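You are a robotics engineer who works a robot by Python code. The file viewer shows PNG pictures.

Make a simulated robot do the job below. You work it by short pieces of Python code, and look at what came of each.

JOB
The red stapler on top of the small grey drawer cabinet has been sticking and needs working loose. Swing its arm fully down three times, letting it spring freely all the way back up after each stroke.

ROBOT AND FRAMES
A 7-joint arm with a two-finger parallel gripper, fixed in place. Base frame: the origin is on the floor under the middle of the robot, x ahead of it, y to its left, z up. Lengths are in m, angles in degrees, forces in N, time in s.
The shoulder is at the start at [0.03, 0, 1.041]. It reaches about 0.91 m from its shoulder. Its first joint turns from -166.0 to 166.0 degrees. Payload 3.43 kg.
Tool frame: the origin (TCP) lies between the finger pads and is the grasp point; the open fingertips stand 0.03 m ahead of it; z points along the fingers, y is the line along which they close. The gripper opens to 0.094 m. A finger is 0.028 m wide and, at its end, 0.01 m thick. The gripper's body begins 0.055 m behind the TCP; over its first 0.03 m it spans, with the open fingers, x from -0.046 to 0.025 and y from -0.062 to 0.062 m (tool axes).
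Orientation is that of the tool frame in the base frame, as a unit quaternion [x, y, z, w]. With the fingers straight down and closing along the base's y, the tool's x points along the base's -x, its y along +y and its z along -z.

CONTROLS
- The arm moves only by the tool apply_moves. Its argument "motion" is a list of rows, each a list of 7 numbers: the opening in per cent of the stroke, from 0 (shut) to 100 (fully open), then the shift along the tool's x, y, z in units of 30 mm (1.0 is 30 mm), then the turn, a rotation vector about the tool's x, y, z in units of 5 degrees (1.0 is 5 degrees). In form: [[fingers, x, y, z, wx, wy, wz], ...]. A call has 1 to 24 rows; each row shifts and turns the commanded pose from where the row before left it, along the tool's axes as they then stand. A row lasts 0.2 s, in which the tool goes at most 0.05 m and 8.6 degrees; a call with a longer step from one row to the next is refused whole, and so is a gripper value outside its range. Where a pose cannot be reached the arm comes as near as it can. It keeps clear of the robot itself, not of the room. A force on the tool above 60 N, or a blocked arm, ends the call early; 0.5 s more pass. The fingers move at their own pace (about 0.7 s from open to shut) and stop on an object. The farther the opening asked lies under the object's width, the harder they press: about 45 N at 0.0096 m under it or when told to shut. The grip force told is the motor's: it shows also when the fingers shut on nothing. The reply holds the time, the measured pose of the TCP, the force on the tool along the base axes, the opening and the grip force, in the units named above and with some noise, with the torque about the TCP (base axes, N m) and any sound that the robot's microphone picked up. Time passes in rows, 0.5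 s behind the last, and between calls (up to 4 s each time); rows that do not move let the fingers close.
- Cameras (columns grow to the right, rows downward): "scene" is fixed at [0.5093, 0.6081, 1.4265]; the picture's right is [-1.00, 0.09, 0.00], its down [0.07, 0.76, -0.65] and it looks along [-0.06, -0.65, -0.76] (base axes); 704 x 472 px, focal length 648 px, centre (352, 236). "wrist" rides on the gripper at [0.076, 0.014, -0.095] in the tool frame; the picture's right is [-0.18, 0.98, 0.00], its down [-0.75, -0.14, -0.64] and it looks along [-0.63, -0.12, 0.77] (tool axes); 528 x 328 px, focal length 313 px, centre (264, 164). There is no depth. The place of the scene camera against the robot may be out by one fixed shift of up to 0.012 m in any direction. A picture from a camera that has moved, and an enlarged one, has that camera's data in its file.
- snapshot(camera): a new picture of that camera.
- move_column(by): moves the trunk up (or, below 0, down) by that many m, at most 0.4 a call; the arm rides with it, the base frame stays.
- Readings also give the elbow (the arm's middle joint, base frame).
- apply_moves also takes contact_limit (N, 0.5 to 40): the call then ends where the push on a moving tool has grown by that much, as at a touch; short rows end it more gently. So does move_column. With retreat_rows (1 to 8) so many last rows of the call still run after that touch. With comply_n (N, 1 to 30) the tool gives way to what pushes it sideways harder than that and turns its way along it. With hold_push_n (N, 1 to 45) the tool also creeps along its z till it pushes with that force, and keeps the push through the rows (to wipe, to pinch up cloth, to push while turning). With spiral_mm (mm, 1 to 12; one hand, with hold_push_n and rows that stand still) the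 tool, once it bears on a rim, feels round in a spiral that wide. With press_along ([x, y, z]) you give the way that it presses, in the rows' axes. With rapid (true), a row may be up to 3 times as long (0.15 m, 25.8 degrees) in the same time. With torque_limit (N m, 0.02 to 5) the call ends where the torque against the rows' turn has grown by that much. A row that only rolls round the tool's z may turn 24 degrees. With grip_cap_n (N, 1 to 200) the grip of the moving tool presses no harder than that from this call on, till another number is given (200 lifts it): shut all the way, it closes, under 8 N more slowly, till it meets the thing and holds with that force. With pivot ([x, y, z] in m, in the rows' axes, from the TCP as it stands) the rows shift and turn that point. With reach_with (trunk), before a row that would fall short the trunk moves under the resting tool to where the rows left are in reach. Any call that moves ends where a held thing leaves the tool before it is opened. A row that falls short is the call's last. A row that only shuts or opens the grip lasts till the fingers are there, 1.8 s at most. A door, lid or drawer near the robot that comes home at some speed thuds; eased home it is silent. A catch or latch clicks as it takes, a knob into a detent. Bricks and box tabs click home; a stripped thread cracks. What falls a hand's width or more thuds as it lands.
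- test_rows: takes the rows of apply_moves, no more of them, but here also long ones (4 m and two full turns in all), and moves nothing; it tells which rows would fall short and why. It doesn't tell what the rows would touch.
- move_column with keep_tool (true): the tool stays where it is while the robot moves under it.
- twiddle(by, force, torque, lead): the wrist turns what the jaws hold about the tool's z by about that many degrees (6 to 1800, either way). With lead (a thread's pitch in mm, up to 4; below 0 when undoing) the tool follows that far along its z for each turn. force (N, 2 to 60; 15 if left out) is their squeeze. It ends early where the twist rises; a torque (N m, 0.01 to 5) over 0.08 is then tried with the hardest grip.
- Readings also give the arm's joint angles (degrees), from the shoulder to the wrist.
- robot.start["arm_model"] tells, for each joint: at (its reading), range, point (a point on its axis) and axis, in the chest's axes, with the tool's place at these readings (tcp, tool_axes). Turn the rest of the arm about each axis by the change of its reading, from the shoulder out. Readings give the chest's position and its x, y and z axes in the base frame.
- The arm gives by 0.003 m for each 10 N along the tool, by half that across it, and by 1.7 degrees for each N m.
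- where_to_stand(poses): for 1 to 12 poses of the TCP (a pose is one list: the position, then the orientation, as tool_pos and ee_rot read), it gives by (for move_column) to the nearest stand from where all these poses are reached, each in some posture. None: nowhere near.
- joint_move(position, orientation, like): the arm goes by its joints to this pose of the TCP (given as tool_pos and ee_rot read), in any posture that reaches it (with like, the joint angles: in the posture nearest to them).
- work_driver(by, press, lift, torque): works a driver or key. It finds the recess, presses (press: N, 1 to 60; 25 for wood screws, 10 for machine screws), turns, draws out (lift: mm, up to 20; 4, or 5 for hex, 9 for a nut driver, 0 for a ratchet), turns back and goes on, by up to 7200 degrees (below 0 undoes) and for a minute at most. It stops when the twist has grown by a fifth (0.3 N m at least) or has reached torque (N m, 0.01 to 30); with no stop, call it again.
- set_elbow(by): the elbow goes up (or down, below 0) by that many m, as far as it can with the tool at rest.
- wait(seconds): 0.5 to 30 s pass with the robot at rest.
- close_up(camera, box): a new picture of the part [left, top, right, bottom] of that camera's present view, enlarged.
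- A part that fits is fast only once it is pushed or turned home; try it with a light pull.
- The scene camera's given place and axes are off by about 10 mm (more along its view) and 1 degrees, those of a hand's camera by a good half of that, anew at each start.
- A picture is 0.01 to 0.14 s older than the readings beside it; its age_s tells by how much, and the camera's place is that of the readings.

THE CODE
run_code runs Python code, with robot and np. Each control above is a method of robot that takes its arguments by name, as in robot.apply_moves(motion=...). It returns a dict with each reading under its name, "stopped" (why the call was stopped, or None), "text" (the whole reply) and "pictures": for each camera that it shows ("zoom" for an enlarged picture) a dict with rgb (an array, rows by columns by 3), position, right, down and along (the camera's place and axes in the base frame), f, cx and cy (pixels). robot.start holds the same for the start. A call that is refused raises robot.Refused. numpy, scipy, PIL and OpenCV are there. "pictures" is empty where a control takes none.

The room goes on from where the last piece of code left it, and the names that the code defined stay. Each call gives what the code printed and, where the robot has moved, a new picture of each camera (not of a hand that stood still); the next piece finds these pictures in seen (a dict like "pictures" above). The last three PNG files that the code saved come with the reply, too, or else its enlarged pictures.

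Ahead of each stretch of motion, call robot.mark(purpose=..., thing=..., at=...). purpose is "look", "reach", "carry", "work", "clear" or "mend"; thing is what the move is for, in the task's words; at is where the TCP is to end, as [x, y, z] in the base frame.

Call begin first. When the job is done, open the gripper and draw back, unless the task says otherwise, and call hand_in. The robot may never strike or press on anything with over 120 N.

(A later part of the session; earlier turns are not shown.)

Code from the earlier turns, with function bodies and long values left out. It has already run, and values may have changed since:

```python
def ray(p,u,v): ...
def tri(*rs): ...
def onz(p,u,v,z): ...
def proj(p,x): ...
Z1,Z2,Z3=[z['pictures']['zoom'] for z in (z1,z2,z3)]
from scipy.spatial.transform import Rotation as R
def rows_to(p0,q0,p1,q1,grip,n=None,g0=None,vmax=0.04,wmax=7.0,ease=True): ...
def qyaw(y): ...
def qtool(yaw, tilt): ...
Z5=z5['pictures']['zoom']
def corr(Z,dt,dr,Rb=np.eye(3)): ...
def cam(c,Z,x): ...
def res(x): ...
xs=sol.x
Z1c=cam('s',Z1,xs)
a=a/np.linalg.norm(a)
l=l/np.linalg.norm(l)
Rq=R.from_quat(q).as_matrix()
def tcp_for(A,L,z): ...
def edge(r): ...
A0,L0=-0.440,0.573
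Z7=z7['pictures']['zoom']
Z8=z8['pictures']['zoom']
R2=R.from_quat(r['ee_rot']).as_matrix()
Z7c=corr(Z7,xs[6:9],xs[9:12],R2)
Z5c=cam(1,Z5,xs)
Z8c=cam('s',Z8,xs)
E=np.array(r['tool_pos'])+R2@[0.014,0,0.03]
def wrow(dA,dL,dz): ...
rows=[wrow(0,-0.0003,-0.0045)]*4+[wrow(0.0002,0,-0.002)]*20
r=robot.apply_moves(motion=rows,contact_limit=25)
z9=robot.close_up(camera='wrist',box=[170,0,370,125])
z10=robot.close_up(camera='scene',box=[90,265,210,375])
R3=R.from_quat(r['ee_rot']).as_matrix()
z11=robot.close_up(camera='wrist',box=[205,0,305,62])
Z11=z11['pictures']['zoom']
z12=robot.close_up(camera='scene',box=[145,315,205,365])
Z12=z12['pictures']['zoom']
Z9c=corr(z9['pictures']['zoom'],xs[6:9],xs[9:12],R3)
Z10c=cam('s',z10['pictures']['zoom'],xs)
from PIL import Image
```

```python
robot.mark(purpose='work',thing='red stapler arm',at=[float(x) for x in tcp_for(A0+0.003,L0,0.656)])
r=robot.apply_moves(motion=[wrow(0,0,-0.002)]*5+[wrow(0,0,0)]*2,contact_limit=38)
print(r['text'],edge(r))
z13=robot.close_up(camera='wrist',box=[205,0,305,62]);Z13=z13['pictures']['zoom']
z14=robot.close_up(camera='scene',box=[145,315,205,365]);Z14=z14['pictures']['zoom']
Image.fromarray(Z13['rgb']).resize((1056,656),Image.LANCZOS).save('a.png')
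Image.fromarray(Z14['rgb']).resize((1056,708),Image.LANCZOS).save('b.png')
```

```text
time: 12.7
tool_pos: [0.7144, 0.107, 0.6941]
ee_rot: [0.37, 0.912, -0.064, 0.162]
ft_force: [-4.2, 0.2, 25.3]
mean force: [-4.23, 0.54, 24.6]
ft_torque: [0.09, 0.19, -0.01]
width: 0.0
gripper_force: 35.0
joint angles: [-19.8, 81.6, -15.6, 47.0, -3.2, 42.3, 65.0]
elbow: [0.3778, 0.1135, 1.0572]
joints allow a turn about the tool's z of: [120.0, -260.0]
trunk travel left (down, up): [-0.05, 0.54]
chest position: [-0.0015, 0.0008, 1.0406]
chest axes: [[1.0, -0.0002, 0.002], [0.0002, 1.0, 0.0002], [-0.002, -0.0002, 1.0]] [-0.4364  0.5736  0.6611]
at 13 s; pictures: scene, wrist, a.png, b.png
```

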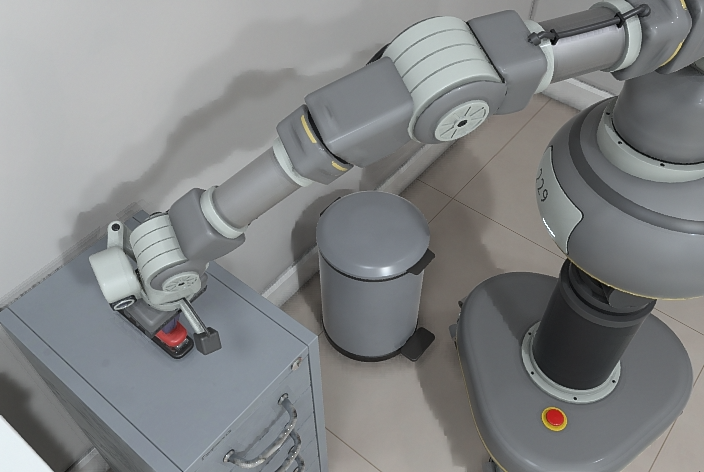

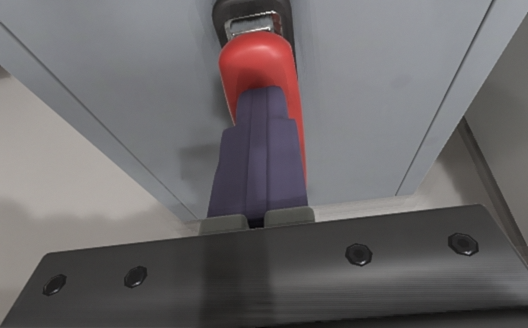

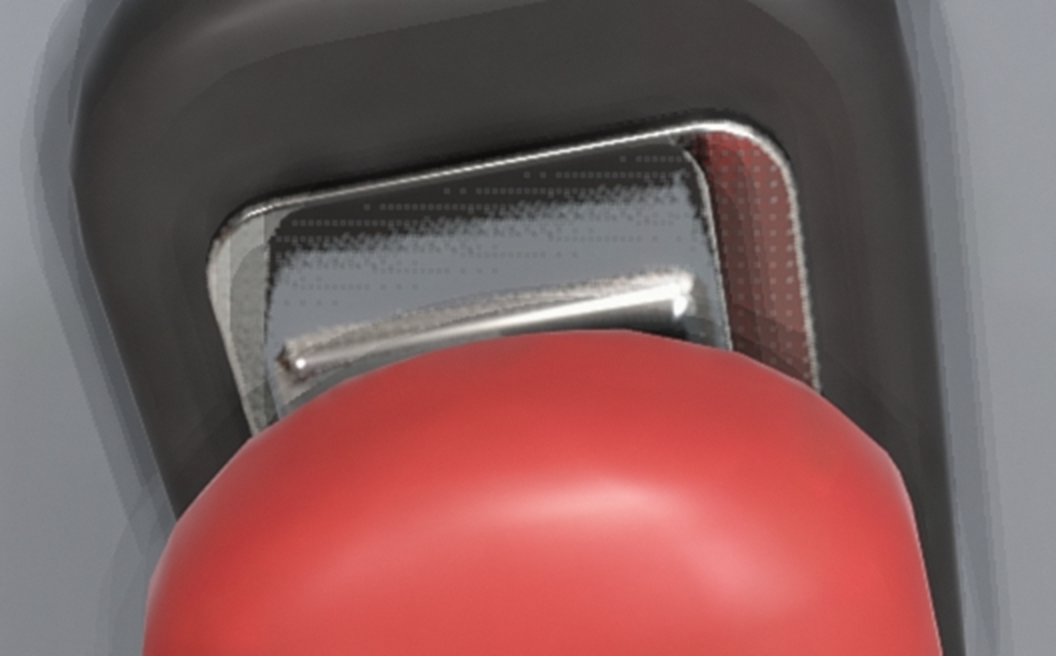

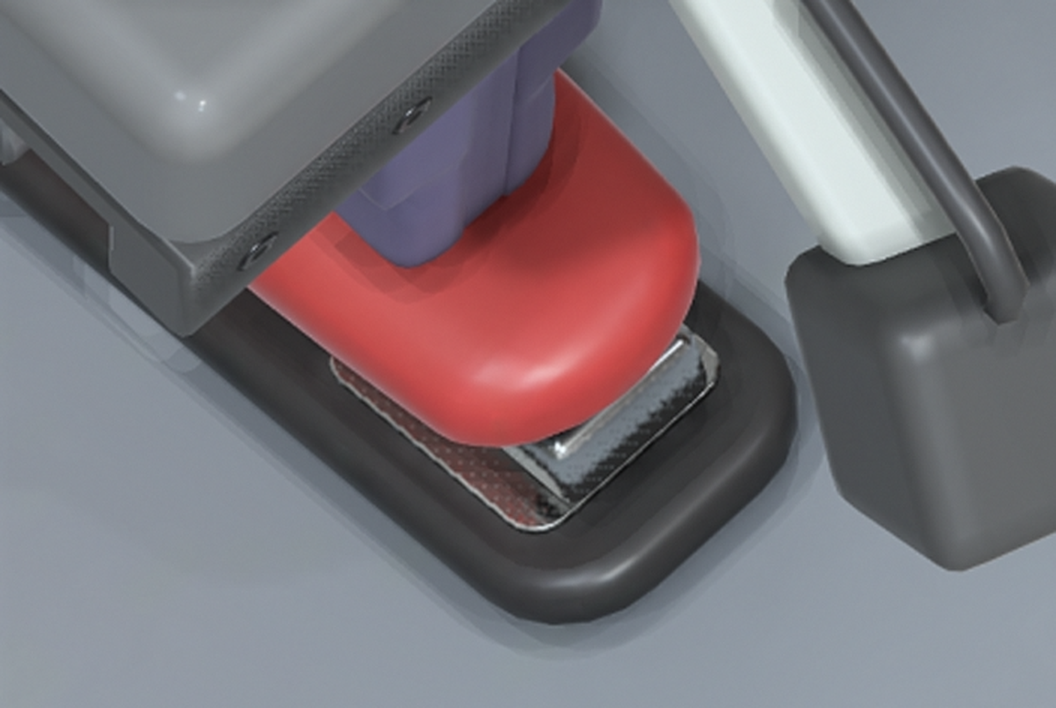

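```python
robot.mark(purpose='work',thing='red stapler arm',at=[float(x) for x in tcp_for(A0,L0,0.702)])
r=robot.apply_moves(motion=[wrow(0,0,0.018),wrow(-0.003,0,0.035),wrow(0,0,0),wrow(0,0,0)])
print(r['text'],edge(r))
def nose_check():
    Z=robot.close_up(camera='scene',box=[90,265,210,375])['pictures']['zoom']
    import cv2
    out={}
    for nm,(x0,y0,x1,y1) in dict(nose=(425,262,503,338),base=(430,350,545,410)).items():
        t=Z1['rgb'][y0:y1,x0:x1].astype(np.uint8)
        m=cv2.matchTemplate(Z['rgb'].astype(np.uint8),t,cv2.TM_CCOEFF_NORMED);_,v,_,loc=cv2.minMaxLoc(m)
        out[nm]=(loc[0]-x0,loc[1]-y0,round(v,3))
    return out
print(nose_check())
```

```text
time: 13.8
tool_pos: [0.7175, 0.1025, 0.7339]
ee_rot: [0.369, 0.913, -0.065, 0.161]
ft_force: [0.1, -0.1, 0.3]
mean force: [-0.67, -0.66, 0.45]
ft_torque: [-0.02, 0.01, -0.02]
width: 0.0
gripper_force: 35.0
joint angles: [-19.8, 76.2, -15.7, 51.1, -3.3, 43.4, 63.5]
elbow: [0.3742, 0.1106, 1.0922]
joints allow a turn about the tool's z of: [130.0, -260.0]
trunk travel left (down, up): [-0.05, 0.54]
chest position: [-0.0005, 0.0005, 1.0417]
chest axes: [[1.0, -0.0001, -0.0002], [0.0001, 1.0, -0.0001], [0.0002, 0.0001, 1.0]] [-0.4418  0.5724  0.7009]
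{'nose': (-1, 0, 0.974), 'base': (-1, 0, 0.965)}
at 14 s; pictures: scene, wrist, 033_zoom.png
```

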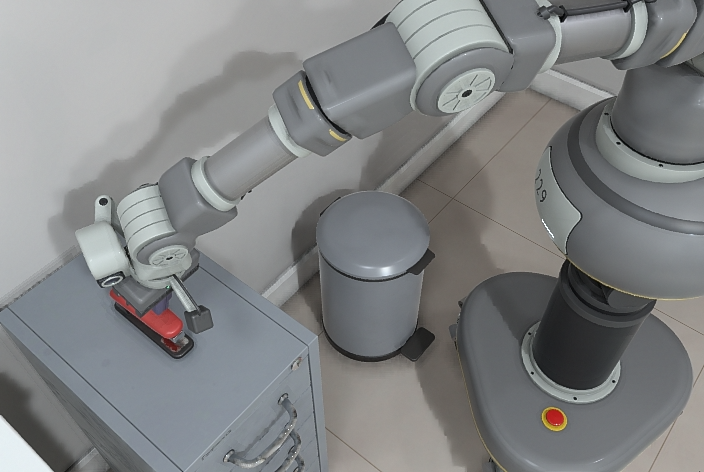

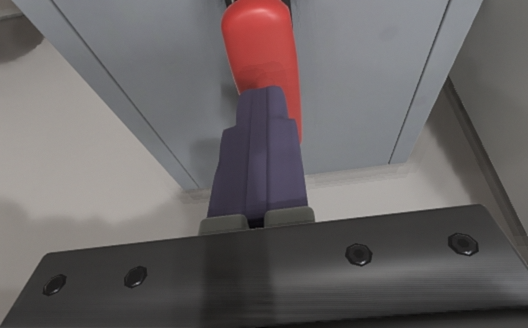

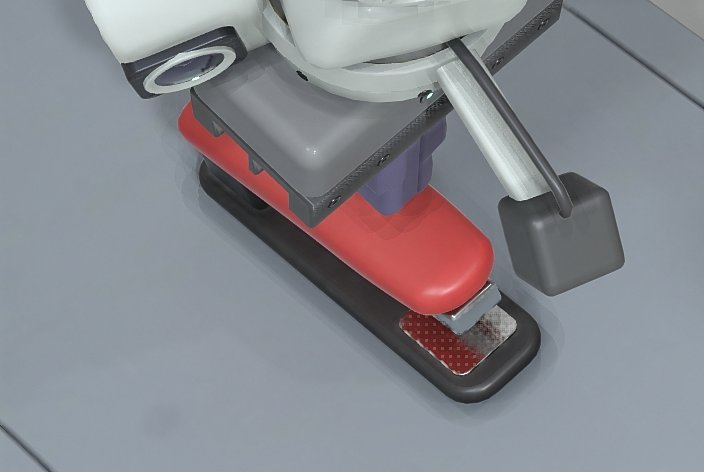

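```python
def press():
    robot.mark(purpose='work',thing='red stapler arm',at=[float(x) for x in tcp_for(A0+0.003,L0,0.661)])
    dz=[0.007,0.009,0.008,0.007,0.006,0.005,0.004,0.003,0.003]
    dA=[0.0005,0.0005,0.0008,0.0007,0.0005,0,0,0,0]
    r=robot.apply_moves(motion=[wrow(x,0,-z) for x,z in zip(dA,dz)]+[wrow(0,0,0)])
    print('DOWN',edge(r),r['ft_force'],r['stopped'],[s for s in r['text'].split('\n') if 'heard' in s])
    return r
def lift():
    robot.mark(purpose='work',thing='red stapler arm',at=[float(x) for x in tcp_for(A0,L0,0.702)])
    r=robot.apply_moves(motion=[wrow(0,0,0.018),wrow(-0.003,0,0.034),wrow(0,0,0),wrow(0,0,0)])
    print('UP',edge(r),r['ft_force'],r['stopped'],[s for s in r['text'].split('\n') if 'heard' in s])
    return r
r=press()
robot.close_up(camera='scene',box=[90,265,210,375])
if r['stopped'] is None and edge(r)[2]<0.6625 and r['ft_force'][2]>12:
    r=lift();print(nose_check())
```

```text
DOWN [-0.4367  0.5741  0.6605] [-6.4, -0.7, 23.5] None ['heard: thud']
UP [-0.4416  0.5728  0.7037] [-0.3, 0.2, -0.2] None []
{'nose': (-2, 0, 0.974), 'base': (-2, 0, 0.977)}
at 17 s; pictures: scene, wrist, 036_zoom.png, 038_zoom.png
```

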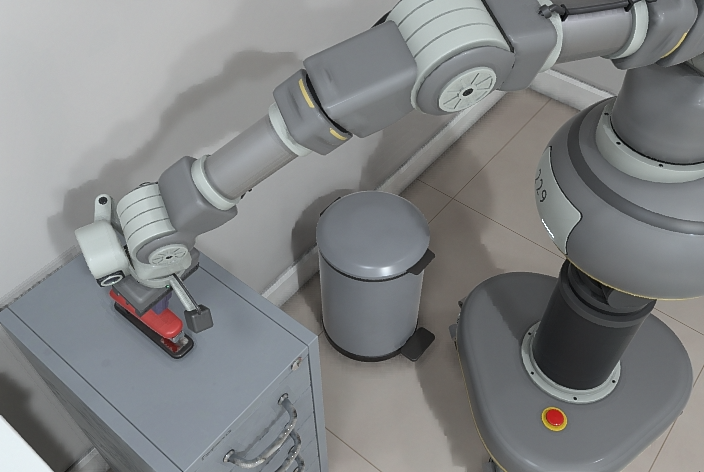

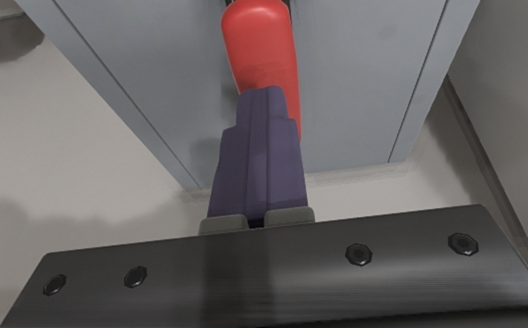

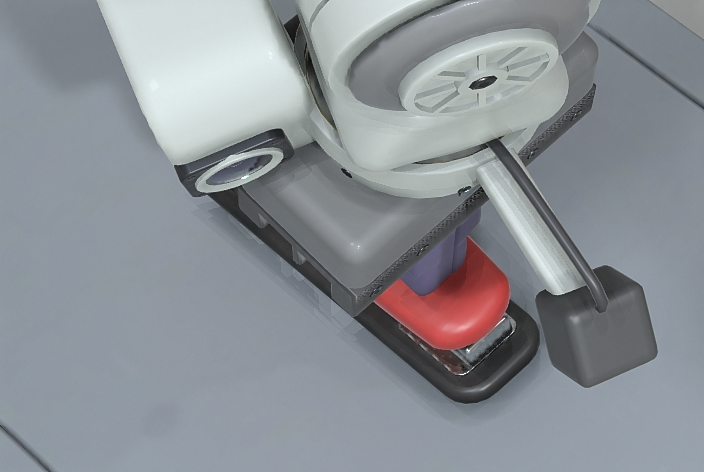

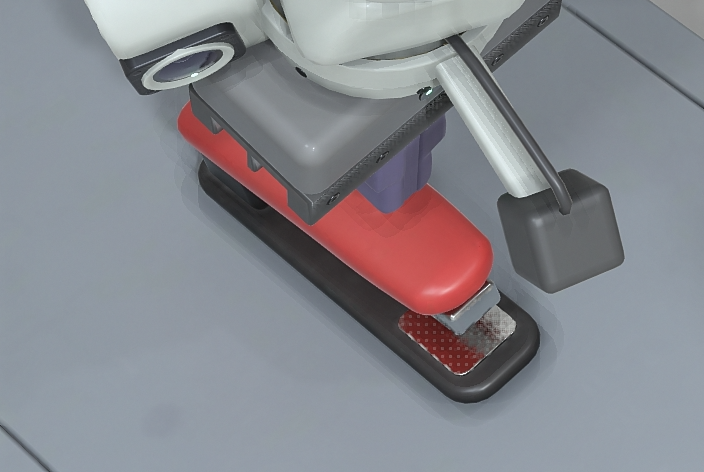

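```python
r=press()
robot.close_up(camera='scene',box=[90,265,210,375])
if r['stopped'] is None and edge(r)[2]<0.6625 and r['ft_force'][2]>12:
    steps=[(0,0,0.018,0),(-0.002,0,0.034,0),(0.01,-0.005,0.034,100),(0.02,-0.012,0.03,100),(0.024,-0.016,0.025,100),(0.022,-0.016,0.018,100),(0.015,-0.011,0.011,100),(0.006,-0.005,0.004,100)]
    rows=[]
    for dA,dL,dz,g in steps:
        w=wrow(dA,dL,dz);w[0]=float(g);rows.append(w)
    tot=np.sum([s[:3] for s in steps],axis=0)
    robot.mark(purpose='clear',thing='red stapler',at=[float(x) for x in tcp_for(A0+0.003+tot[0],L0+tot[1],0.65+tot[2])])
    r=robot.apply_moves(motion=rows)
    print(r['text']);print(nose_check())
```

```text
DOWN [-0.4372  0.5742  0.6617] [-4.2, -1.0, 23.5] None ['heard: thud']
time: 20.9
tool_pos: [0.6012, 0.1249, 0.856]
ee_rot: [0.371, 0.912, -0.064, 0.161]
ft_force: [0.3, -0.3, -0.1]
ft_torque: [0.0, -0.01, 0.02]
width: 0.0937
gripper_force: 0.0
joint angles: [-32.0, 48.0, -20.2, 89.8, -4.9, 34.9, 67.2]
elbow: [0.286, 0.1446, 1.2581]
joints allow a turn about the tool's z of: [150.0, -280.0]
trunk travel left (down, up): [-0.05, 0.54]
chest position: [-0.0001, 0.0, 1.0402]
chest axes: [[1.0, 0.0, -0.0003], [0.0, 1.0, -0.0001], [0.0003, 0.0001, 1.0]]
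{'nose': (-3, 0, 0.958), 'base': (-3, 0, 0.96)}
at 21 s; pictures: scene, wrist, 041_zoom.png, 043_zoom.png
```

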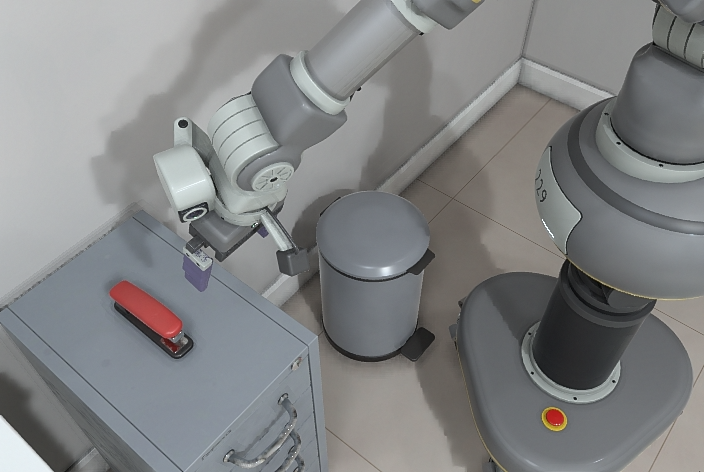

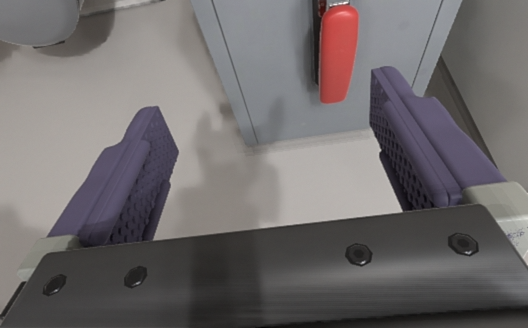

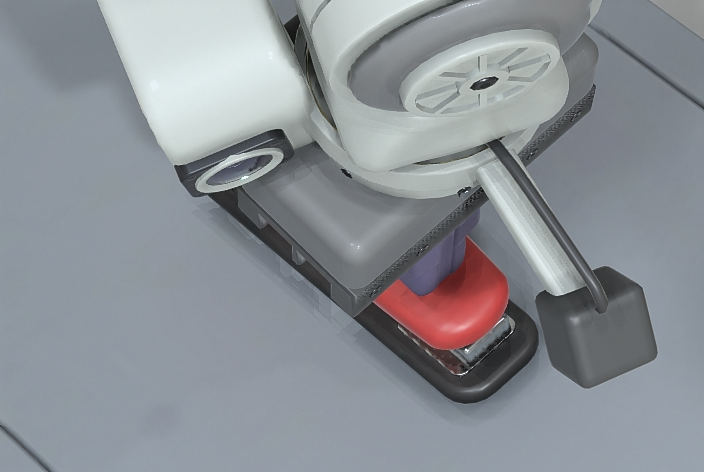

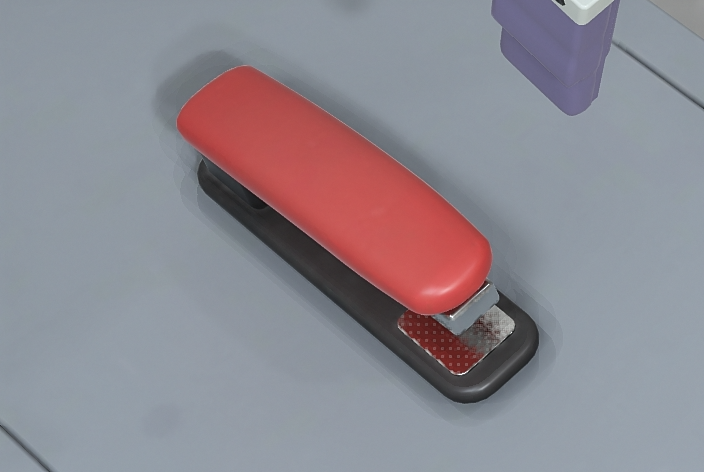

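Request:
hand_in()

```text
Handed in.
```

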